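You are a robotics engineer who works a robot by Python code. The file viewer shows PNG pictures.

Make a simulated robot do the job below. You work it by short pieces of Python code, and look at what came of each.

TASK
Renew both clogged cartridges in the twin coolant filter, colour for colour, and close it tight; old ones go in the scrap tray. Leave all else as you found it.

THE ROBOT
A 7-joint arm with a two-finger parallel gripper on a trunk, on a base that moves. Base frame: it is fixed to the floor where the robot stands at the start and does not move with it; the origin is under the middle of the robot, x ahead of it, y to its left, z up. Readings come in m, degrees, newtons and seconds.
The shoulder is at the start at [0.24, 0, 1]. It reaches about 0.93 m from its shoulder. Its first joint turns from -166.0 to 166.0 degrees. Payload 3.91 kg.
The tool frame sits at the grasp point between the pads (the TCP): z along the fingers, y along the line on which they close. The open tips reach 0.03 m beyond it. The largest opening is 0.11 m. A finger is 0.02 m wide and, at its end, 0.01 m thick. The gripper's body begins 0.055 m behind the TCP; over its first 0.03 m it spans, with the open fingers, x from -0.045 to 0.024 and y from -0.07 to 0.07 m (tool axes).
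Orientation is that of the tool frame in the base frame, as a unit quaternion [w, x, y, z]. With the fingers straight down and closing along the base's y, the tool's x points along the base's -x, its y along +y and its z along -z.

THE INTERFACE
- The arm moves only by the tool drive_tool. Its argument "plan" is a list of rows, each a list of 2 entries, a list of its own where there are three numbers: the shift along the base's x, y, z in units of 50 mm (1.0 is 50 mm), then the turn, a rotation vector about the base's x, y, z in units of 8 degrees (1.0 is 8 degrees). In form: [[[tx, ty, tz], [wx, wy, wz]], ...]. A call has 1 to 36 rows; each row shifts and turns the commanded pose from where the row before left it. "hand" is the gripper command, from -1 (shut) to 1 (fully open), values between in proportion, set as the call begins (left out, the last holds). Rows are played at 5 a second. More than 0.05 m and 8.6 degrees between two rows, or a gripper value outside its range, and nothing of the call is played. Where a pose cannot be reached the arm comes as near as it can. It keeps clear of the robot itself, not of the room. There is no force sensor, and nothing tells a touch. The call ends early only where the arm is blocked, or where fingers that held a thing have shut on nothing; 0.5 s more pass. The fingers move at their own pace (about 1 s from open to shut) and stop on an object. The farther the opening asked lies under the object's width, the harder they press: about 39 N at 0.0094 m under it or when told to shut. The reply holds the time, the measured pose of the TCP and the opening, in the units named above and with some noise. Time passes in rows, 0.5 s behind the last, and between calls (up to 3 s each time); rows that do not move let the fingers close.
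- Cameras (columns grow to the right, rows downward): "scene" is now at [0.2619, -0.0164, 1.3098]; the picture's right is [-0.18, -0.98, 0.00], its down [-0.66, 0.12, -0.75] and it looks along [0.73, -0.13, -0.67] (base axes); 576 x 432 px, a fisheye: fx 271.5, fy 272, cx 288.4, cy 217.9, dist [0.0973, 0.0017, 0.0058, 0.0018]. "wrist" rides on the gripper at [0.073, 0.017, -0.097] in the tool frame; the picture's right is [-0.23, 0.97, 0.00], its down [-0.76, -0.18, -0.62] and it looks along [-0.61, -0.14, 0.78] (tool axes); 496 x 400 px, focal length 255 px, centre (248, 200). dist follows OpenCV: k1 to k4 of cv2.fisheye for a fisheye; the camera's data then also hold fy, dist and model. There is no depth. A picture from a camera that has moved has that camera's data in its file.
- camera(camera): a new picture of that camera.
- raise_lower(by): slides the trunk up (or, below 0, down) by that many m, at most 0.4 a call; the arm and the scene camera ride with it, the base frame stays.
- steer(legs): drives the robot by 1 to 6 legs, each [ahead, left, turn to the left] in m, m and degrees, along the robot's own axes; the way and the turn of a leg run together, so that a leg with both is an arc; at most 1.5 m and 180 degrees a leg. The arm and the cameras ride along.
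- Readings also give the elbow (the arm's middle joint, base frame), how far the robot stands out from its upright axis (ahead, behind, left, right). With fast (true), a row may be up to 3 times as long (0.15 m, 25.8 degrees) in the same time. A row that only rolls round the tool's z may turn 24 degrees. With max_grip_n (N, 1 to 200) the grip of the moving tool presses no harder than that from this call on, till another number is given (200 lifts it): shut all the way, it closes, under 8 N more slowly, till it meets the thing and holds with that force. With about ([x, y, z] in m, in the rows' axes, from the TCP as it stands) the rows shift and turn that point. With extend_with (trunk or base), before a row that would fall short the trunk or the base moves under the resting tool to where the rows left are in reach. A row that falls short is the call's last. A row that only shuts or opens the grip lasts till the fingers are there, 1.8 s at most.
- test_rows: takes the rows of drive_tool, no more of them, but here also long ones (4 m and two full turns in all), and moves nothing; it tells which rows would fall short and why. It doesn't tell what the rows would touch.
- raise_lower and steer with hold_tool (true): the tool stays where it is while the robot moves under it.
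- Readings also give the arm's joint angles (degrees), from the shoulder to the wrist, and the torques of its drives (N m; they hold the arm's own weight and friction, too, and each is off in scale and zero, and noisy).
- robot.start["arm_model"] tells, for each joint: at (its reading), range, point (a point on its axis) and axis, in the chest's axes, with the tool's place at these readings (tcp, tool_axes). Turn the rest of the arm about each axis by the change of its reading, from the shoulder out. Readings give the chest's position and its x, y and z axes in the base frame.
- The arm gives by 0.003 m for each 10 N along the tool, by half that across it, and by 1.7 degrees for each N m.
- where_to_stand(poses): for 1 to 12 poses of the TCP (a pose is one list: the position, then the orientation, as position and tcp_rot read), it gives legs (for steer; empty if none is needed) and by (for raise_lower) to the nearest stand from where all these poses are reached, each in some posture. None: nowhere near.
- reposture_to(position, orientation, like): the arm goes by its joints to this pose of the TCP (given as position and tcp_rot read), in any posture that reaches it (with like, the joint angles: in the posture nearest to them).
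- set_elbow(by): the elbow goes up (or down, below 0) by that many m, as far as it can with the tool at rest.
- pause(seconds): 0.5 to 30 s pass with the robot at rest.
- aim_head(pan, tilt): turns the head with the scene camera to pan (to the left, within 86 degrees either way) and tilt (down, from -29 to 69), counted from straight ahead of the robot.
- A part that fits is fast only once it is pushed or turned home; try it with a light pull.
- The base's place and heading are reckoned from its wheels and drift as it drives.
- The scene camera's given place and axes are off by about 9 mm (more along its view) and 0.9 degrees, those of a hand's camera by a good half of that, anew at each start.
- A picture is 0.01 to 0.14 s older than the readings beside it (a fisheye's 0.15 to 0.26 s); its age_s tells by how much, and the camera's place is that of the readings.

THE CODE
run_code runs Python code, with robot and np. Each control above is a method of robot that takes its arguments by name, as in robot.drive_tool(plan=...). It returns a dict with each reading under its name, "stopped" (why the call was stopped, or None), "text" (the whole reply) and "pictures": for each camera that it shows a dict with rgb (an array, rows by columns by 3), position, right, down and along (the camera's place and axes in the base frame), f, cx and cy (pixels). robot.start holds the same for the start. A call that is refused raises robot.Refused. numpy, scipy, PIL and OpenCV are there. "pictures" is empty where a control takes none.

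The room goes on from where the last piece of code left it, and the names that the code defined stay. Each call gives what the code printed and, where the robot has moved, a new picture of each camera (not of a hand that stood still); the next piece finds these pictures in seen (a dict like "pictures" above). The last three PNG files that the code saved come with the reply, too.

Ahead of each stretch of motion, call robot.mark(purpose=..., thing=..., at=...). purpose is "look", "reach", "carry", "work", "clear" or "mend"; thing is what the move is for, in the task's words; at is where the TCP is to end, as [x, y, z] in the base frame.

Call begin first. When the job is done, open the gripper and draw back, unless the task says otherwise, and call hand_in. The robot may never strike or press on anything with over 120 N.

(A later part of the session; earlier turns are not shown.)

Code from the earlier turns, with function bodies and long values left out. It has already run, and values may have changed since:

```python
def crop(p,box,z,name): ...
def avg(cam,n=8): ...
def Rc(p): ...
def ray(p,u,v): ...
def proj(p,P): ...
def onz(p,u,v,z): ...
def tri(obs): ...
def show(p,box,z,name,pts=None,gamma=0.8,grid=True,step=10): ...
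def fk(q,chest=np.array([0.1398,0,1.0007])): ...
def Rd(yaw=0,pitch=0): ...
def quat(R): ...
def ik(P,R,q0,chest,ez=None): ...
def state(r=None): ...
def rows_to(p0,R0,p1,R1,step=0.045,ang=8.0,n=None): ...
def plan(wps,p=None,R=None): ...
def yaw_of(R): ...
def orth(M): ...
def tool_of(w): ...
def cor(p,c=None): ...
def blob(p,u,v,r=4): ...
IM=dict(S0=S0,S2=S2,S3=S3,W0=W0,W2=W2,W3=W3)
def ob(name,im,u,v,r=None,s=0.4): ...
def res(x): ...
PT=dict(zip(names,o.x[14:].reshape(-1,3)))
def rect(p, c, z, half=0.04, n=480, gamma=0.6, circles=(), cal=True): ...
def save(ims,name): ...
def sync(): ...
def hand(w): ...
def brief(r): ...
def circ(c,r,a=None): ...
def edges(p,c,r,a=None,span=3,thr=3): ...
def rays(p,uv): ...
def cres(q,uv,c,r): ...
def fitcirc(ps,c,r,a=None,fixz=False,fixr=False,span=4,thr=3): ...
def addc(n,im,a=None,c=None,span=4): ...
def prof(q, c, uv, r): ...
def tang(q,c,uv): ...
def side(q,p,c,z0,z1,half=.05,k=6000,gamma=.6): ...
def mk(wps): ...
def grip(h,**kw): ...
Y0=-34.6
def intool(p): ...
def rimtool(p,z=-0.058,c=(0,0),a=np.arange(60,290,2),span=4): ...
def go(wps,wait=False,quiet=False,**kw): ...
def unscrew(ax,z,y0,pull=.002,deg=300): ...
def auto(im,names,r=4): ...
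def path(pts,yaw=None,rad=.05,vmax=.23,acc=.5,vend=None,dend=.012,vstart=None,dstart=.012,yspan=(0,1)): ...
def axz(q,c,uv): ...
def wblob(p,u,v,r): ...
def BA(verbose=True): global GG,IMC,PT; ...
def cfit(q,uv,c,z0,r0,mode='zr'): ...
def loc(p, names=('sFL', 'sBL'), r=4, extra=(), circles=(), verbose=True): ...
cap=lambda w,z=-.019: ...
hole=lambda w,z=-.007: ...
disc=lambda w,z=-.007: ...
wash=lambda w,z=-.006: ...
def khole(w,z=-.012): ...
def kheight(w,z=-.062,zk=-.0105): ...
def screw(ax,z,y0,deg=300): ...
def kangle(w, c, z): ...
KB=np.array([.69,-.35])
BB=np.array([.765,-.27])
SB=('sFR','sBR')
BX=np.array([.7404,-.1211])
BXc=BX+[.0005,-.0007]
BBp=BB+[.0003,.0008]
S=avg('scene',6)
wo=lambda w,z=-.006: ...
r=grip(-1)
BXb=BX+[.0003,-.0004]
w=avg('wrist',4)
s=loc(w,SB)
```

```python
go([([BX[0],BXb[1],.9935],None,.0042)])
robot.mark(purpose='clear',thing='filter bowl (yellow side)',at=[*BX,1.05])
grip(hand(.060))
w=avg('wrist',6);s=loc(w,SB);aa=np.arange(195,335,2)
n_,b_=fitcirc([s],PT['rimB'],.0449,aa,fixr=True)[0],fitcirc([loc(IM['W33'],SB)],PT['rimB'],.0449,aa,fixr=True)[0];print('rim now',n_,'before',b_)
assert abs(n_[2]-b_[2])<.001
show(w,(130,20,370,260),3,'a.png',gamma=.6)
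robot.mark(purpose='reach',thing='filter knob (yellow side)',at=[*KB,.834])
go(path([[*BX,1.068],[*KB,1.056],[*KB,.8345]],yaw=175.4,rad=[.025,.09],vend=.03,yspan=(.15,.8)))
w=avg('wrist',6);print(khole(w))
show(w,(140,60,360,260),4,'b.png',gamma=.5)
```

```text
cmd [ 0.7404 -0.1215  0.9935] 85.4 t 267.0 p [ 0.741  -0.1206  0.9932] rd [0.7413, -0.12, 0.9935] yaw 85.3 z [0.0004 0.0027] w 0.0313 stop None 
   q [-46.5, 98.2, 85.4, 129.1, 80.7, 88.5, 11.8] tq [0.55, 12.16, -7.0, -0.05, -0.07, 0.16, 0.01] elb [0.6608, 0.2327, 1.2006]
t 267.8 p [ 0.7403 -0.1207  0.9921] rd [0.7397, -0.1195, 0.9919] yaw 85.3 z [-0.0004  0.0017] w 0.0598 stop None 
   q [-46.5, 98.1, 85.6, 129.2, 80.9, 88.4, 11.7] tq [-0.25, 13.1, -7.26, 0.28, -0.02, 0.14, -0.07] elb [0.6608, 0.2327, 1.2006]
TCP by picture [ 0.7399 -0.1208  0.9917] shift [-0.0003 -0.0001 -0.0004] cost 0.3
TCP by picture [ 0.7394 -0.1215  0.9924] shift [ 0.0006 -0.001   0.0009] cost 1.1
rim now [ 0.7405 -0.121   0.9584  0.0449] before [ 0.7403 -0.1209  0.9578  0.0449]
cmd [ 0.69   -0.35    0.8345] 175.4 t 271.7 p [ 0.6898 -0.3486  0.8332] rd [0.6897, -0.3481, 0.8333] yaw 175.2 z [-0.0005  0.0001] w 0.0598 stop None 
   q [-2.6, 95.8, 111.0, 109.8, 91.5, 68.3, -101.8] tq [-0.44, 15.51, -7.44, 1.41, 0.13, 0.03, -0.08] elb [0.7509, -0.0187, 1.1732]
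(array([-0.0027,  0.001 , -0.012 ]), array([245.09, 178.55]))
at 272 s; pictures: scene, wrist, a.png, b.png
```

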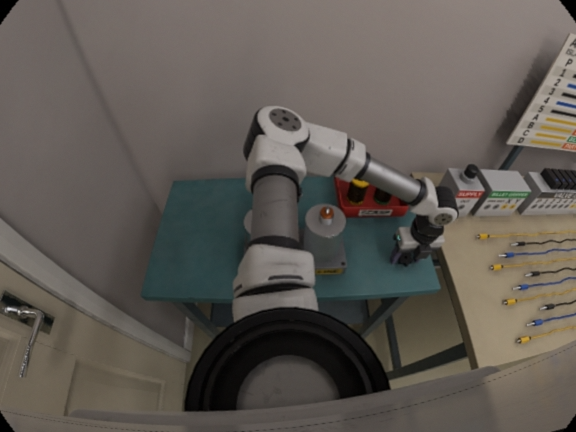

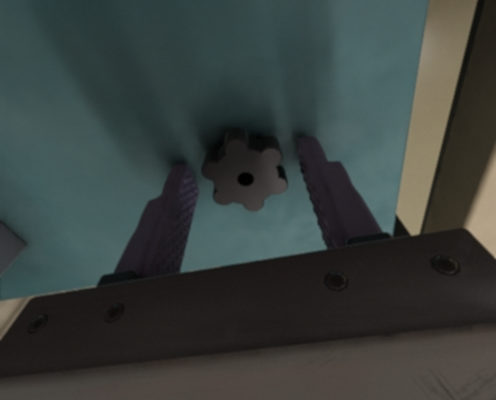

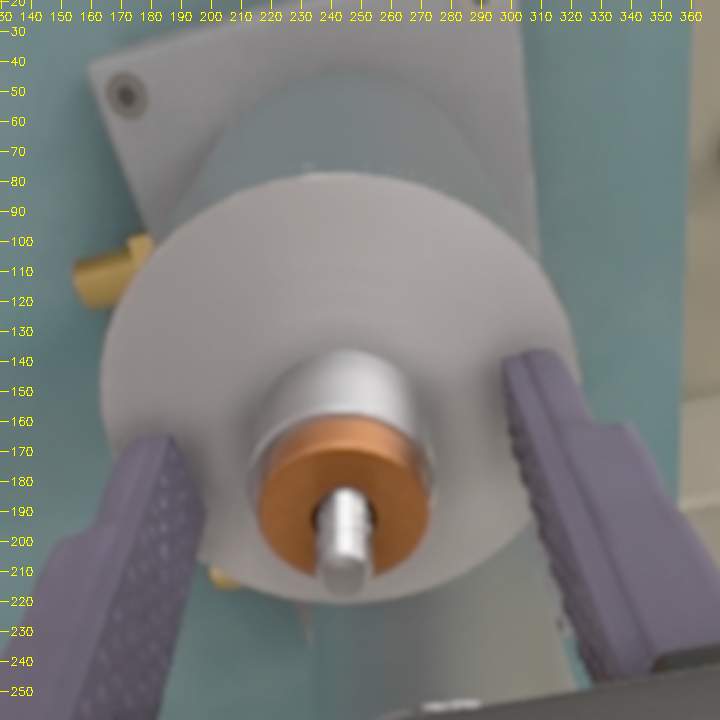

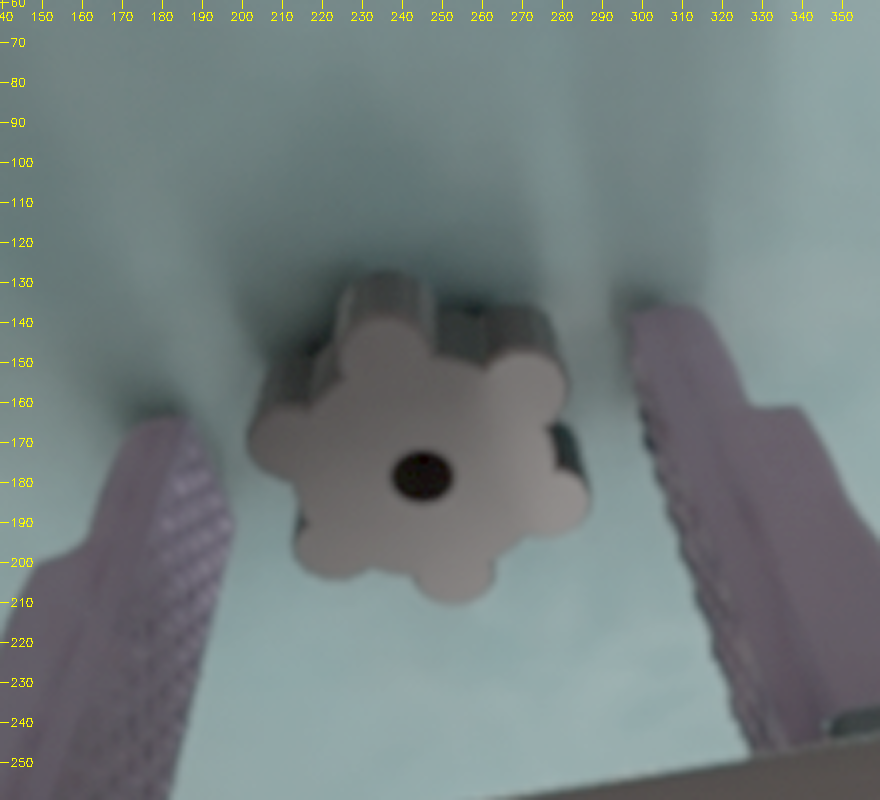

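```python
KBp=KB+[.0014,-.0009]
r=go([([*KBp,.833],None)]+[(None,None)]*4,hand=-1);assert .038<r['grip_width']<.042
w=avg('wrist',4);print(khole(w,-.0115))
robot.mark(purpose='carry',thing='filter knob (yellow side)',at=[*BX,1.025])
wp=path([[*KBp,1.08],[*BX,1.08],[*BX,1.043]],yaw=Y0+300,rad=[.09,.025],vend=.04,yspan=(.15,.88))
t=robot.test_rows(plan=mk(wp)[0])['text'];assert 'every row' in t,t
go(wp)
w=avg('wrist',6);print(khole(w,-.0115),rimtool(w,z=-.082))
show(w,(140,20,360,260),4,'b.png',gamma=.6)
```

```text
cmd [ 0.6914 -0.3509  0.833 ] 175.4 t 272.8 p [ 0.6913 -0.3497  0.8313] rd [0.6917, -0.3499, 0.8321] yaw 175.3 z [-0.0041 -0.    ] w 0.0405 stop None 
   q [-2.4, 95.6, 111.1, 109.3, 91.5, 68.3, -101.5] tq [0.0, 15.79, -7.59, 1.03, 0.08, 0.11, -0.04] elb [0.75, -0.0191, 1.1723]
(array([-0.0004, -0.0001, -0.0115]), array([244.08, 183.27]))
cmd [ 0.7404 -0.1211  1.043 ] 265.4 t 276.3 p [ 0.7393 -0.1209  1.0414] rd [0.7395, -0.1204, 1.0423] yaw -94.8 z [ 0.     -0.0058] w 0.0405 stop None 
   q [-48.3, 108.9, 82.4, 127.5, 70.3, 84.1, -164.8] tq [-0.1, 11.54, -6.57, -1.28, 0.12, 0.03, -0.04] elb [0.6407, 0.2289, 1.27]
(array([-0.0002, -0.0001, -0.0115]), array([244.13, 183.51])) (array([ 0.0016,  0.0004, -0.0835]), 115, np.float64(0.17))
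at 276 s; pictures: scene, wrist, b.png
```

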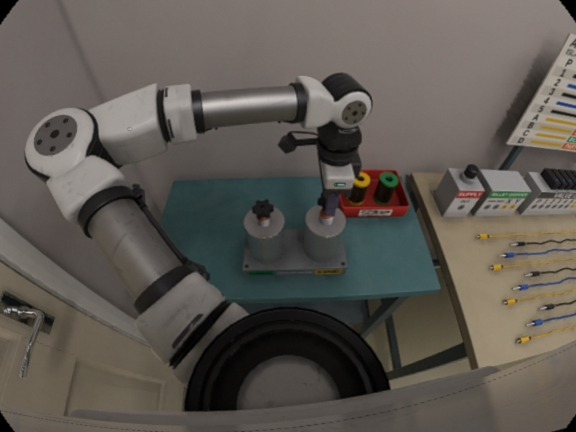

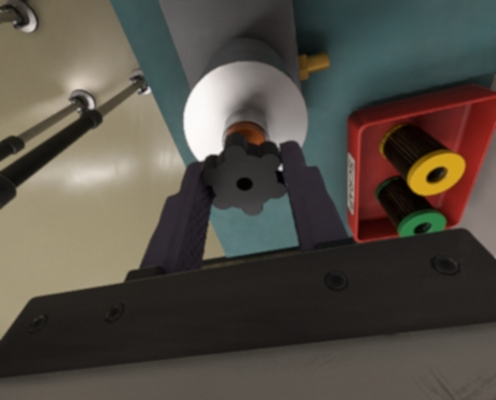

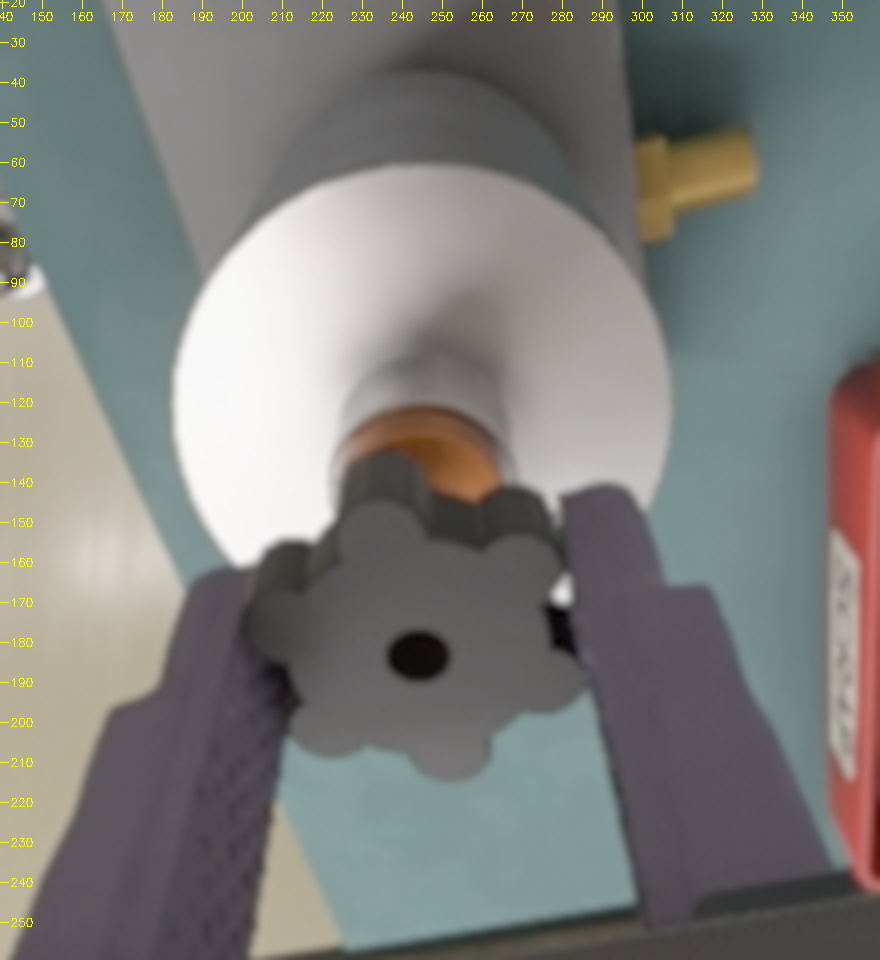

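```python
BXk=BX+[.0003,-.0013]
go([([*BXk,1.039],None,.005)])
w=avg('wrist',4);m=rimtool(w,z=-.079)[0];print(m)
assert np.hypot(m[0],m[1])<.0011
go([([*BXk,1.0252],None,.0035)])
w=avg('wrist',6);print(khole(w,-.0115),rimtool(w,z=-.067),kheight(w,-.067,-.012))
show(w,(140,20,360,260),4,'b.png',gamma=.6)
```

```text
cmd [ 0.7407 -0.1224  1.039 ] 265.4 t 277.0 p [ 0.7396 -0.1212  1.0368] rd [0.7395, -0.1212, 1.0394] yaw -94.8 z [-0.0012 -0.0047] w 0.0405 stop None 
   q [-48.1, 108.7, 83.0, 127.6, 70.9, 83.8, -165.0] tq [-0.46, 11.78, -6.82, -1.27, 0.12, 0.03, -0.07] elb [0.6454, 0.2297, 1.2683]
[ 0.0008 -0.0002 -0.0791]
cmd [ 0.7407 -0.1224  1.0252] 265.4 t 278.1 p [ 0.7403 -0.1206  1.0259] rd [0.7384, -0.121, 1.0261] yaw -94.8 z [-0.0001 -0.0045] w 0.0405 stop None 
   q [-47.8, 108.2, 84.7, 128.1, 72.3, 82.7, -165.3] tq [-0.18, 11.23, -5.58, -1.25, 0.04, 0.06, 0.0] elb [0.6489, 0.2299, 1.264]
(array([-0.0002, -0.0001, -0.0115]), array([244.1 , 183.53])) (array([ 0.0008,  0.0001, -0.0676]), 110, np.float64(0.21)) 0.0548
at 278 s; pictures: scene, wrist, b.png
```

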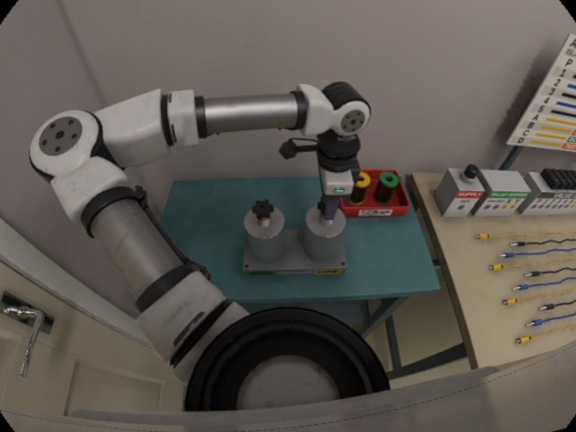

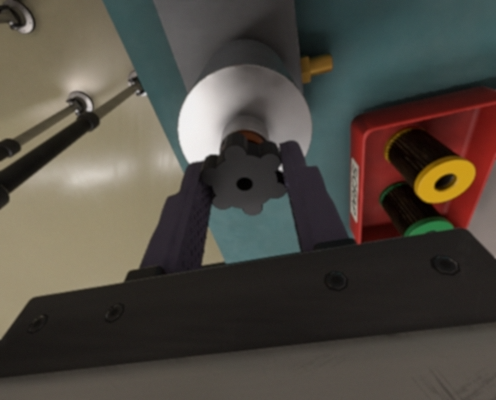

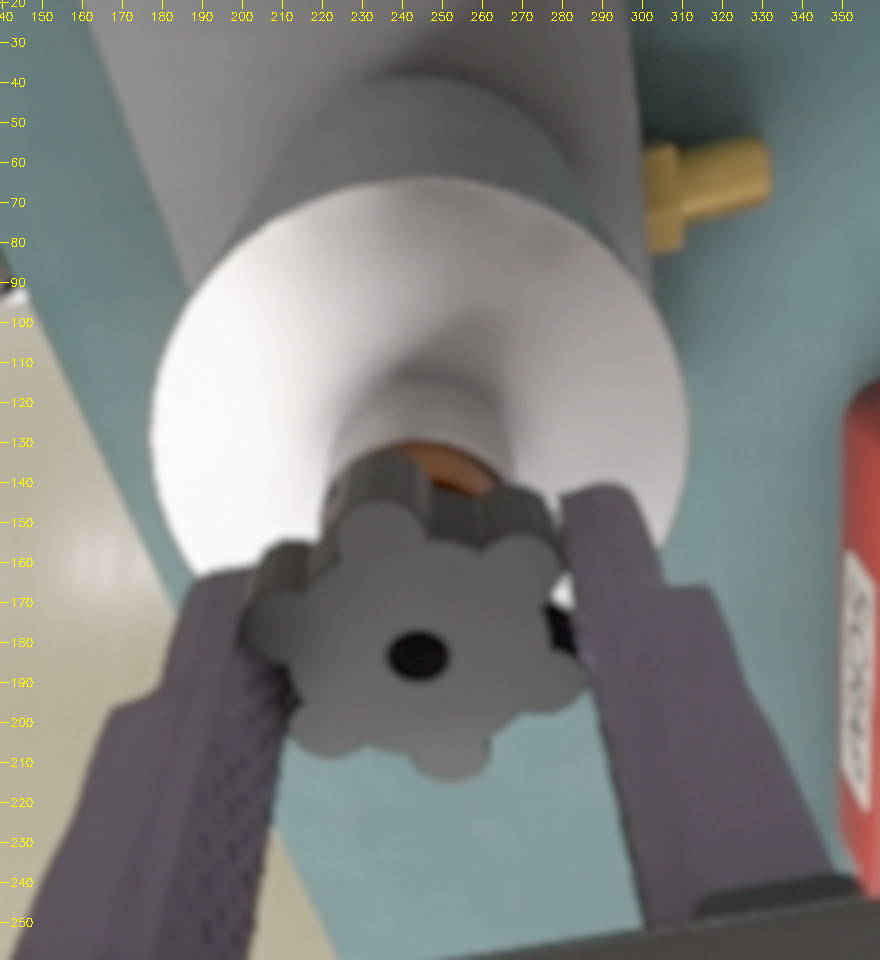

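```python
BX=np.array([.7404,-.1214])
robot.mark(purpose='work',thing='filter knob (yellow side)',at=[*BX,1.02])
go([([*BXk,1.0248],Y0+270,.045,10),([*BX,1.024],Y0,.045,24)],fast=True)
w=avg('wrist',6);m=rimtool(w,z=-.066)[0];print(m,kheight(w,-.066,-.012))
assert m[2]>-.0672
for i in range(3):
    w,r=screw(BX,1.024-i*.00104,Y0)
    assert abs(r['joint torques'][6])<.3
w,r=screw(BX,1.0209,Y0,deg=216)
```

```text
cmd [ 0.7404 -0.1214  1.024 ] -34.6 t 281.5 p [ 0.74   -0.1199  1.0247] rd [0.7398, -0.1216, 1.0254] yaw -34.7 z [ 0.0013 -0.0049] w 0.0404 stop None 
   q [-45.6, 93.5, 78.0, 128.3, 79.8, 96.9, 130.7] tq [-1.4, 12.02, -5.44, -0.03, 0.2, 0.5, -0.01] elb [0.6668, 0.2287, 1.1768]
[ 0.0012  0.     -0.0664] 0.0533
cmd [ 0.7404 -0.1214  1.0227] -34.6 t 288.7 p [ 0.7387 -0.1206  1.022 ] rd [0.738, -0.1196, 1.0225] yaw -35.0 z [-0.003  -0.0008] w 0.0401 stop None 
   q [-45.4, 92.1, 77.7, 128.3, 80.5, 98.3, 131.0] tq [-1.65, 12.73, -6.87, -1.97, 1.01, 0.43, -0.05] elb [0.6692, 0.2301, 1.17]
knob height 0.0518
cmd [ 0.7404 -0.1214  1.0216] -34.6 t 296.4 p [ 0.7388 -0.1195  1.0206] rd [0.7386, -0.1204, 1.0199] yaw -35.1 z [ 0.0036 -0.0017] w 0.0402 stop None 
   q [-45.5, 92.2, 78.2, 128.7, 80.9, 97.7, 131.0] tq [-1.42, 13.24, -7.16, -1.99, 1.07, 0.4, 0.03] elb [0.6634, 0.2313, 1.1698]
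knob height 0.0507
cmd [ 0.7404 -0.1214  1.0206] -34.6 t 304.0 p [ 0.7381 -0.1221  1.0189] rd [0.7392, -0.1205, 1.0198] yaw -35.1 z [ 0.0009 -0.0026] w 0.0406 stop None 
   q [-45.8, 93.3, 78.8, 128.6, 80.5, 96.5, 131.2] tq [-1.69, 12.99, -7.11, -1.3, 0.7, 0.71, -0.01] elb [0.6653, 0.2322, 1.1779]
knob height 0.0498
cmd [ 0.7404 -0.1214  1.0198] 49.4 t 310.9 p [ 0.7386 -0.1205  1.0187] rd [0.7391, -0.1209, 1.0187] yaw 49.0 z [-0.0004 -0.0033] w 0.0406 stop None 
   q [-45.7, 94.0, 79.1, 128.5, 80.0, 95.8, 47.2] tq [-2.66, 13.96, -6.9, -1.37, 0.97, 1.1, -0.05] elb [0.6656, 0.2294, 1.1788]
knob height 0.049
at 311 s; pictures: scene, wrist
```

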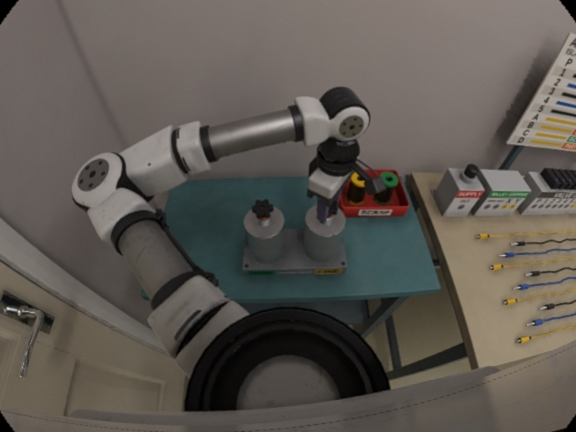

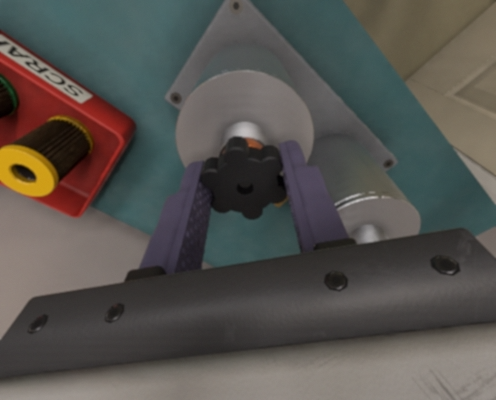

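```python
BXt=np.array([.7396,-.1208])
for y in(Y0+58,Y0+36,Y0+16,Y0-2):
    r=go([([*BXt,1.0197],y,.045,7.5)])
    if r['joint torques'][6]>1.0:break
w=avg('wrist',6);print(kheight(w,-.059,-.0095))
save([rect(loc(x,('sFR',)),PT['kB'],1.0078,.03,480) for x in(IM['W30'],w)],'a.png')
```

```text
cmd [ 0.7396 -0.1208  1.0197] 23.4 t 312.1 p [ 0.7393 -0.1219  1.0195] rd [0.7389, -0.1206, 1.0187] yaw 23.0 z [ 0.0003 -0.0033] w 0.0406 stop None 
   q [-45.5, 92.4, 78.3, 128.5, 80.7, 97.4, 72.9] tq [-1.71, 14.1, -6.7, -1.27, 0.64, 1.23, 0.1] elb [0.6667, 0.2322, 1.171]
cmd [ 0.7396 -0.1208  1.0197] 1.4 t 313.1 p [ 0.7398 -0.1218  1.0182] rd [0.7386, -0.1208, 1.0189] yaw 2.2 z [-0.003  -0.0039] w 0.0406 stop None 
   q [-45.9, 93.9, 79.2, 128.6, 80.0, 95.7, 93.9] tq [-1.07, 12.67, -7.1, 0.2, 0.08, 0.53, 0.48] elb [0.6655, 0.2326, 1.1806]
cmd [ 0.7396 -0.1208  1.0197] -18.6 t 314.0 p [ 0.7387 -0.1207  1.0192] rd [0.739, -0.1206, 1.0189] yaw -16.4 z [-0.0013 -0.0042] w 0.0404 stop None 
   q [-45.6, 92.8, 78.6, 128.5, 80.5, 97.0, 112.7] tq [-0.31, 12.85, -6.92, 0.44, 0.18, 0.98, 1.06] elb [0.6641, 0.2297, 1.1749]
0.0488
TCP by picture [ 0.74   -0.1206  1.0159] shift [-0.0001 -0.0002  0.0001] cost 0.0
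TCP by picture [ 0.7386 -0.12    1.019 ] shift [-0.0002  0.0007 -0.0002] cost 0.3
at 314 s; pictures: scene, wrist, a.png
```

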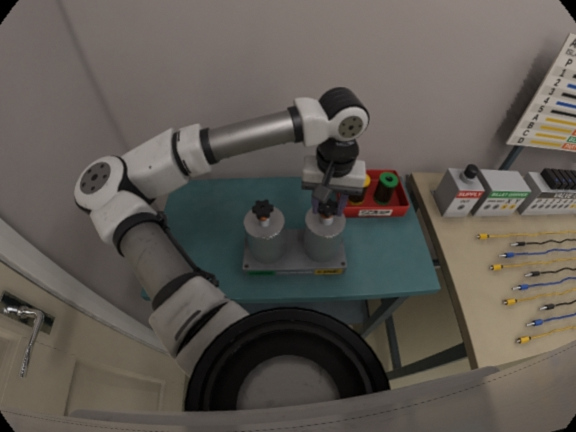

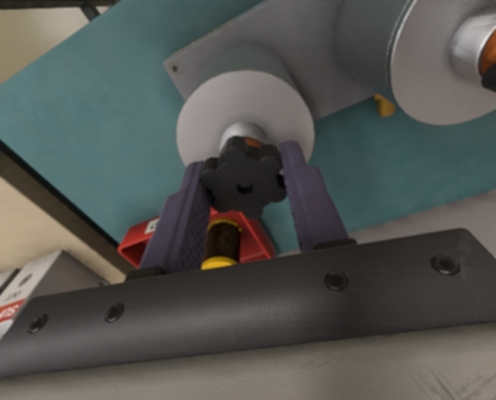

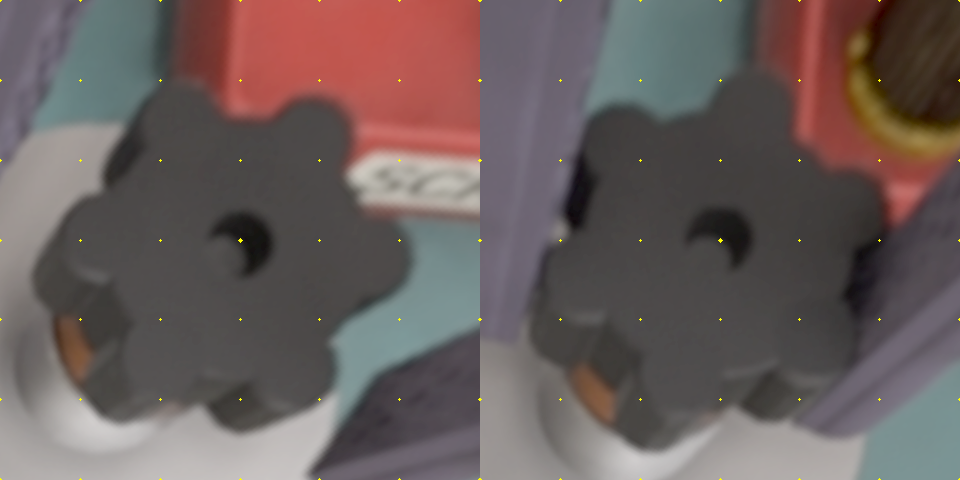

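```python
r=go([(None,Y0-6)])
w=avg('wrist',6);print(kheight(w,-.059,-.0095))
save([rect(loc(x,('sFR',)),PT['kB'],1.0078,.03,480) for x in(IM['W30'],w)],'a.png')
```

```text
cmd [ 0.7396 -0.1208  1.0197] -40.6 t 314.6 p [ 0.7399 -0.1211  1.0197] rd [0.739, -0.1206, 1.0188] yaw -38.4 z [-0.0034 -0.0047] w 0.0414 stop None 
   q [-45.4, 91.4, 78.0, 128.4, 81.1, 98.2, 134.4] tq [-0.03, 14.18, -6.84, 0.74, 0.21, 0.98, 1.19] elb [0.667, 0.2314, 1.1656]
0.049
TCP by picture [ 0.74   -0.1206  1.0159] shift [-0.0001 -0.0002  0.0001] cost 0.0
TCP by picture [ 0.7395 -0.1198  1.0194] shift [-0.0004  0.0013 -0.0003] cost 0.8
at 315 s; pictures: scene, wrist, a.png
```

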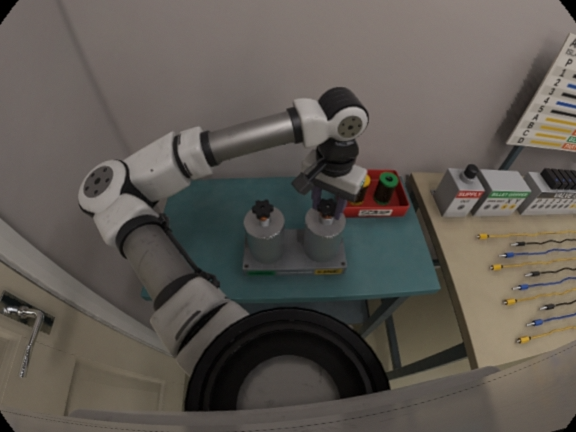

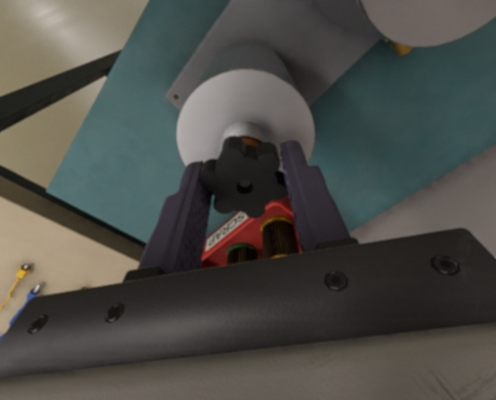

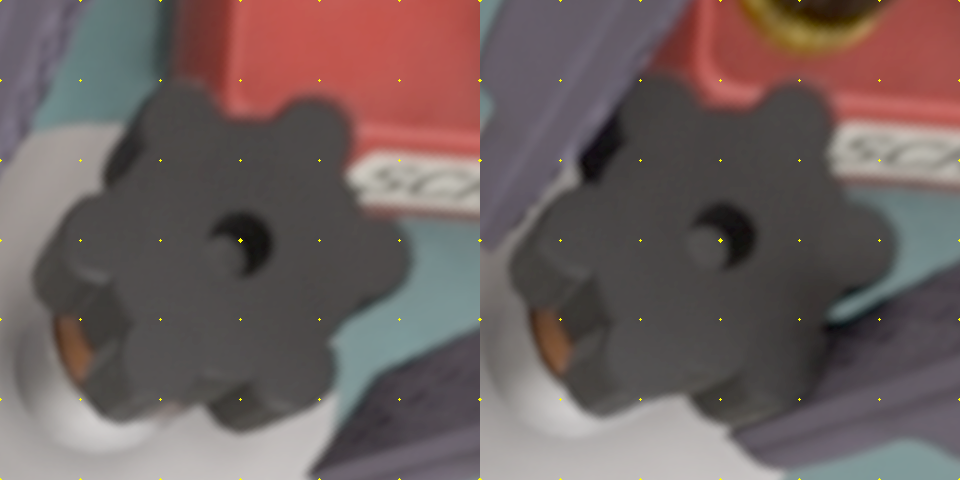

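```python
robot.mark(purpose='clear',thing='twin coolant filter',at=[.68,-.10,1.15])
go([(None,Y0-3),(None,None)],hand=1,quiet=True)
go(path([[*BXt,1.10],[.68,-.10,1.15]],yaw=-5,rad=.04,yspan=(.4,1)))
w=avg('wrist',6);S=avg('scene',8)
show(S,(130,130,450,320),4,'a.png',step=20,gamma=.7);show(w,(100,0,440,260),3.5,'b.png',step=20,gamma=.7)
```

```text
cmd [ 0.68 -0.1   1.15] -5.0 t 317.5 p [ 0.679  -0.0984  1.1483] rd [0.6785, -0.0962, 1.1506] yaw -4.9 z [ 0.0047 -0.0011] w 0.1098 stop None 
   q [-53.9, 109.1, 60.5, 130.2, 56.4, 98.2, 100.8] tq [0.05, 10.33, -5.32, -3.26, -0.05, 0.09, -0.01] elb [0.613, 0.249, 1.285]
at 318 s; pictures: scene, wrist, a.png, b.png
```

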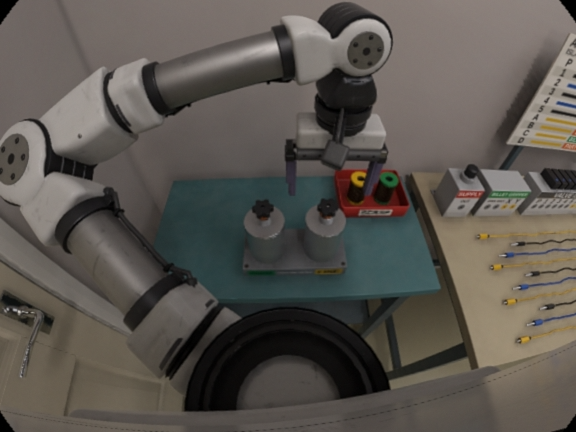

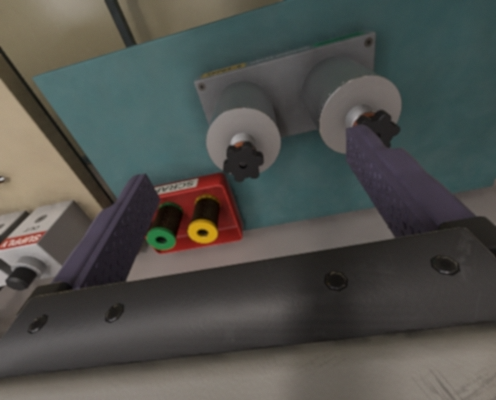

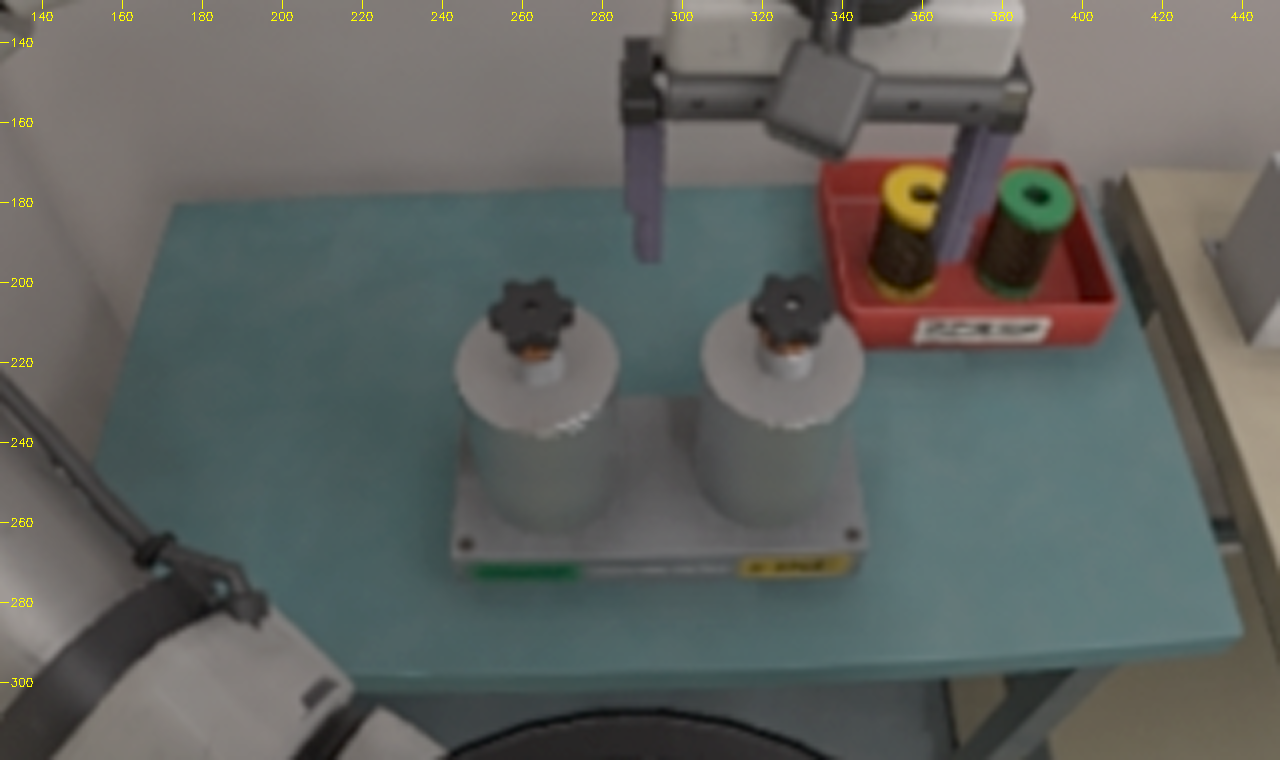

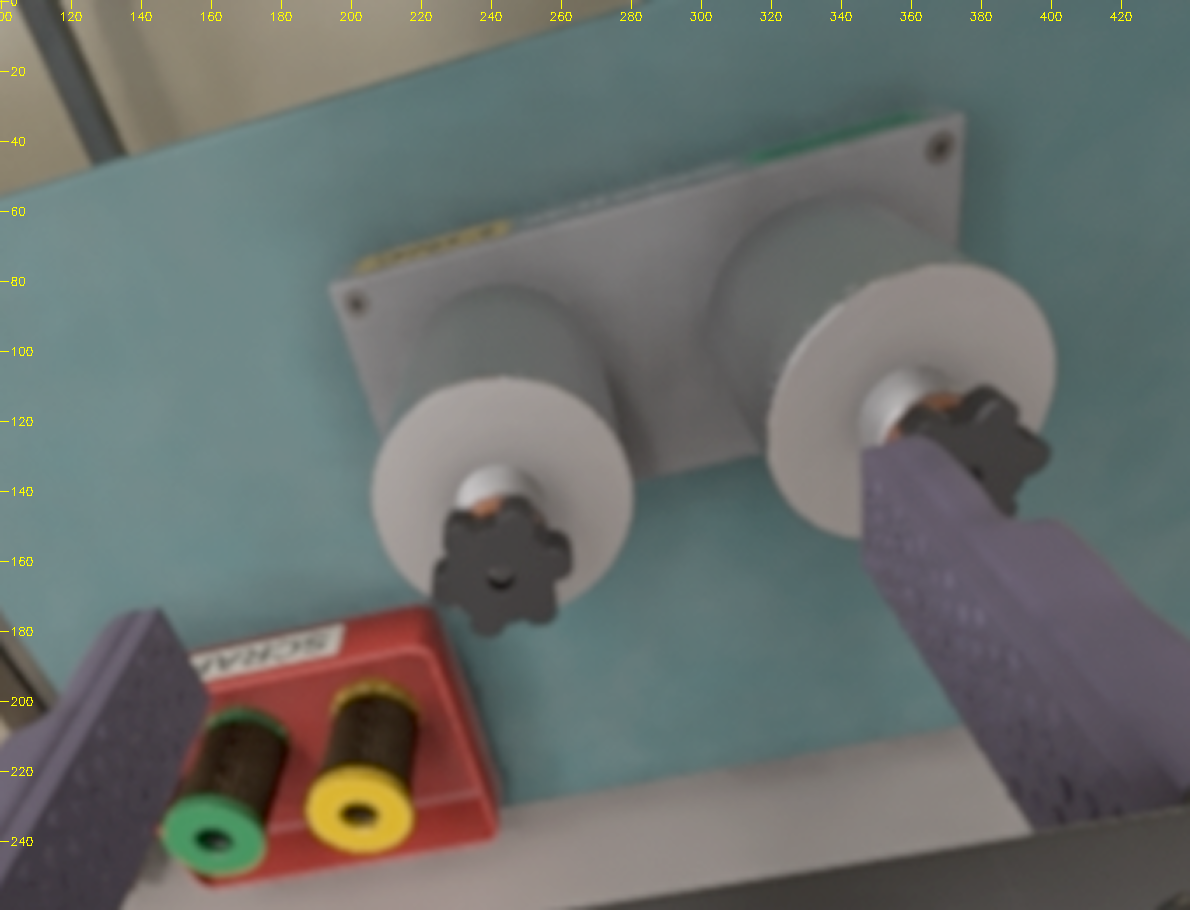

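Request:
hand_in()

```text
Handed in.
```

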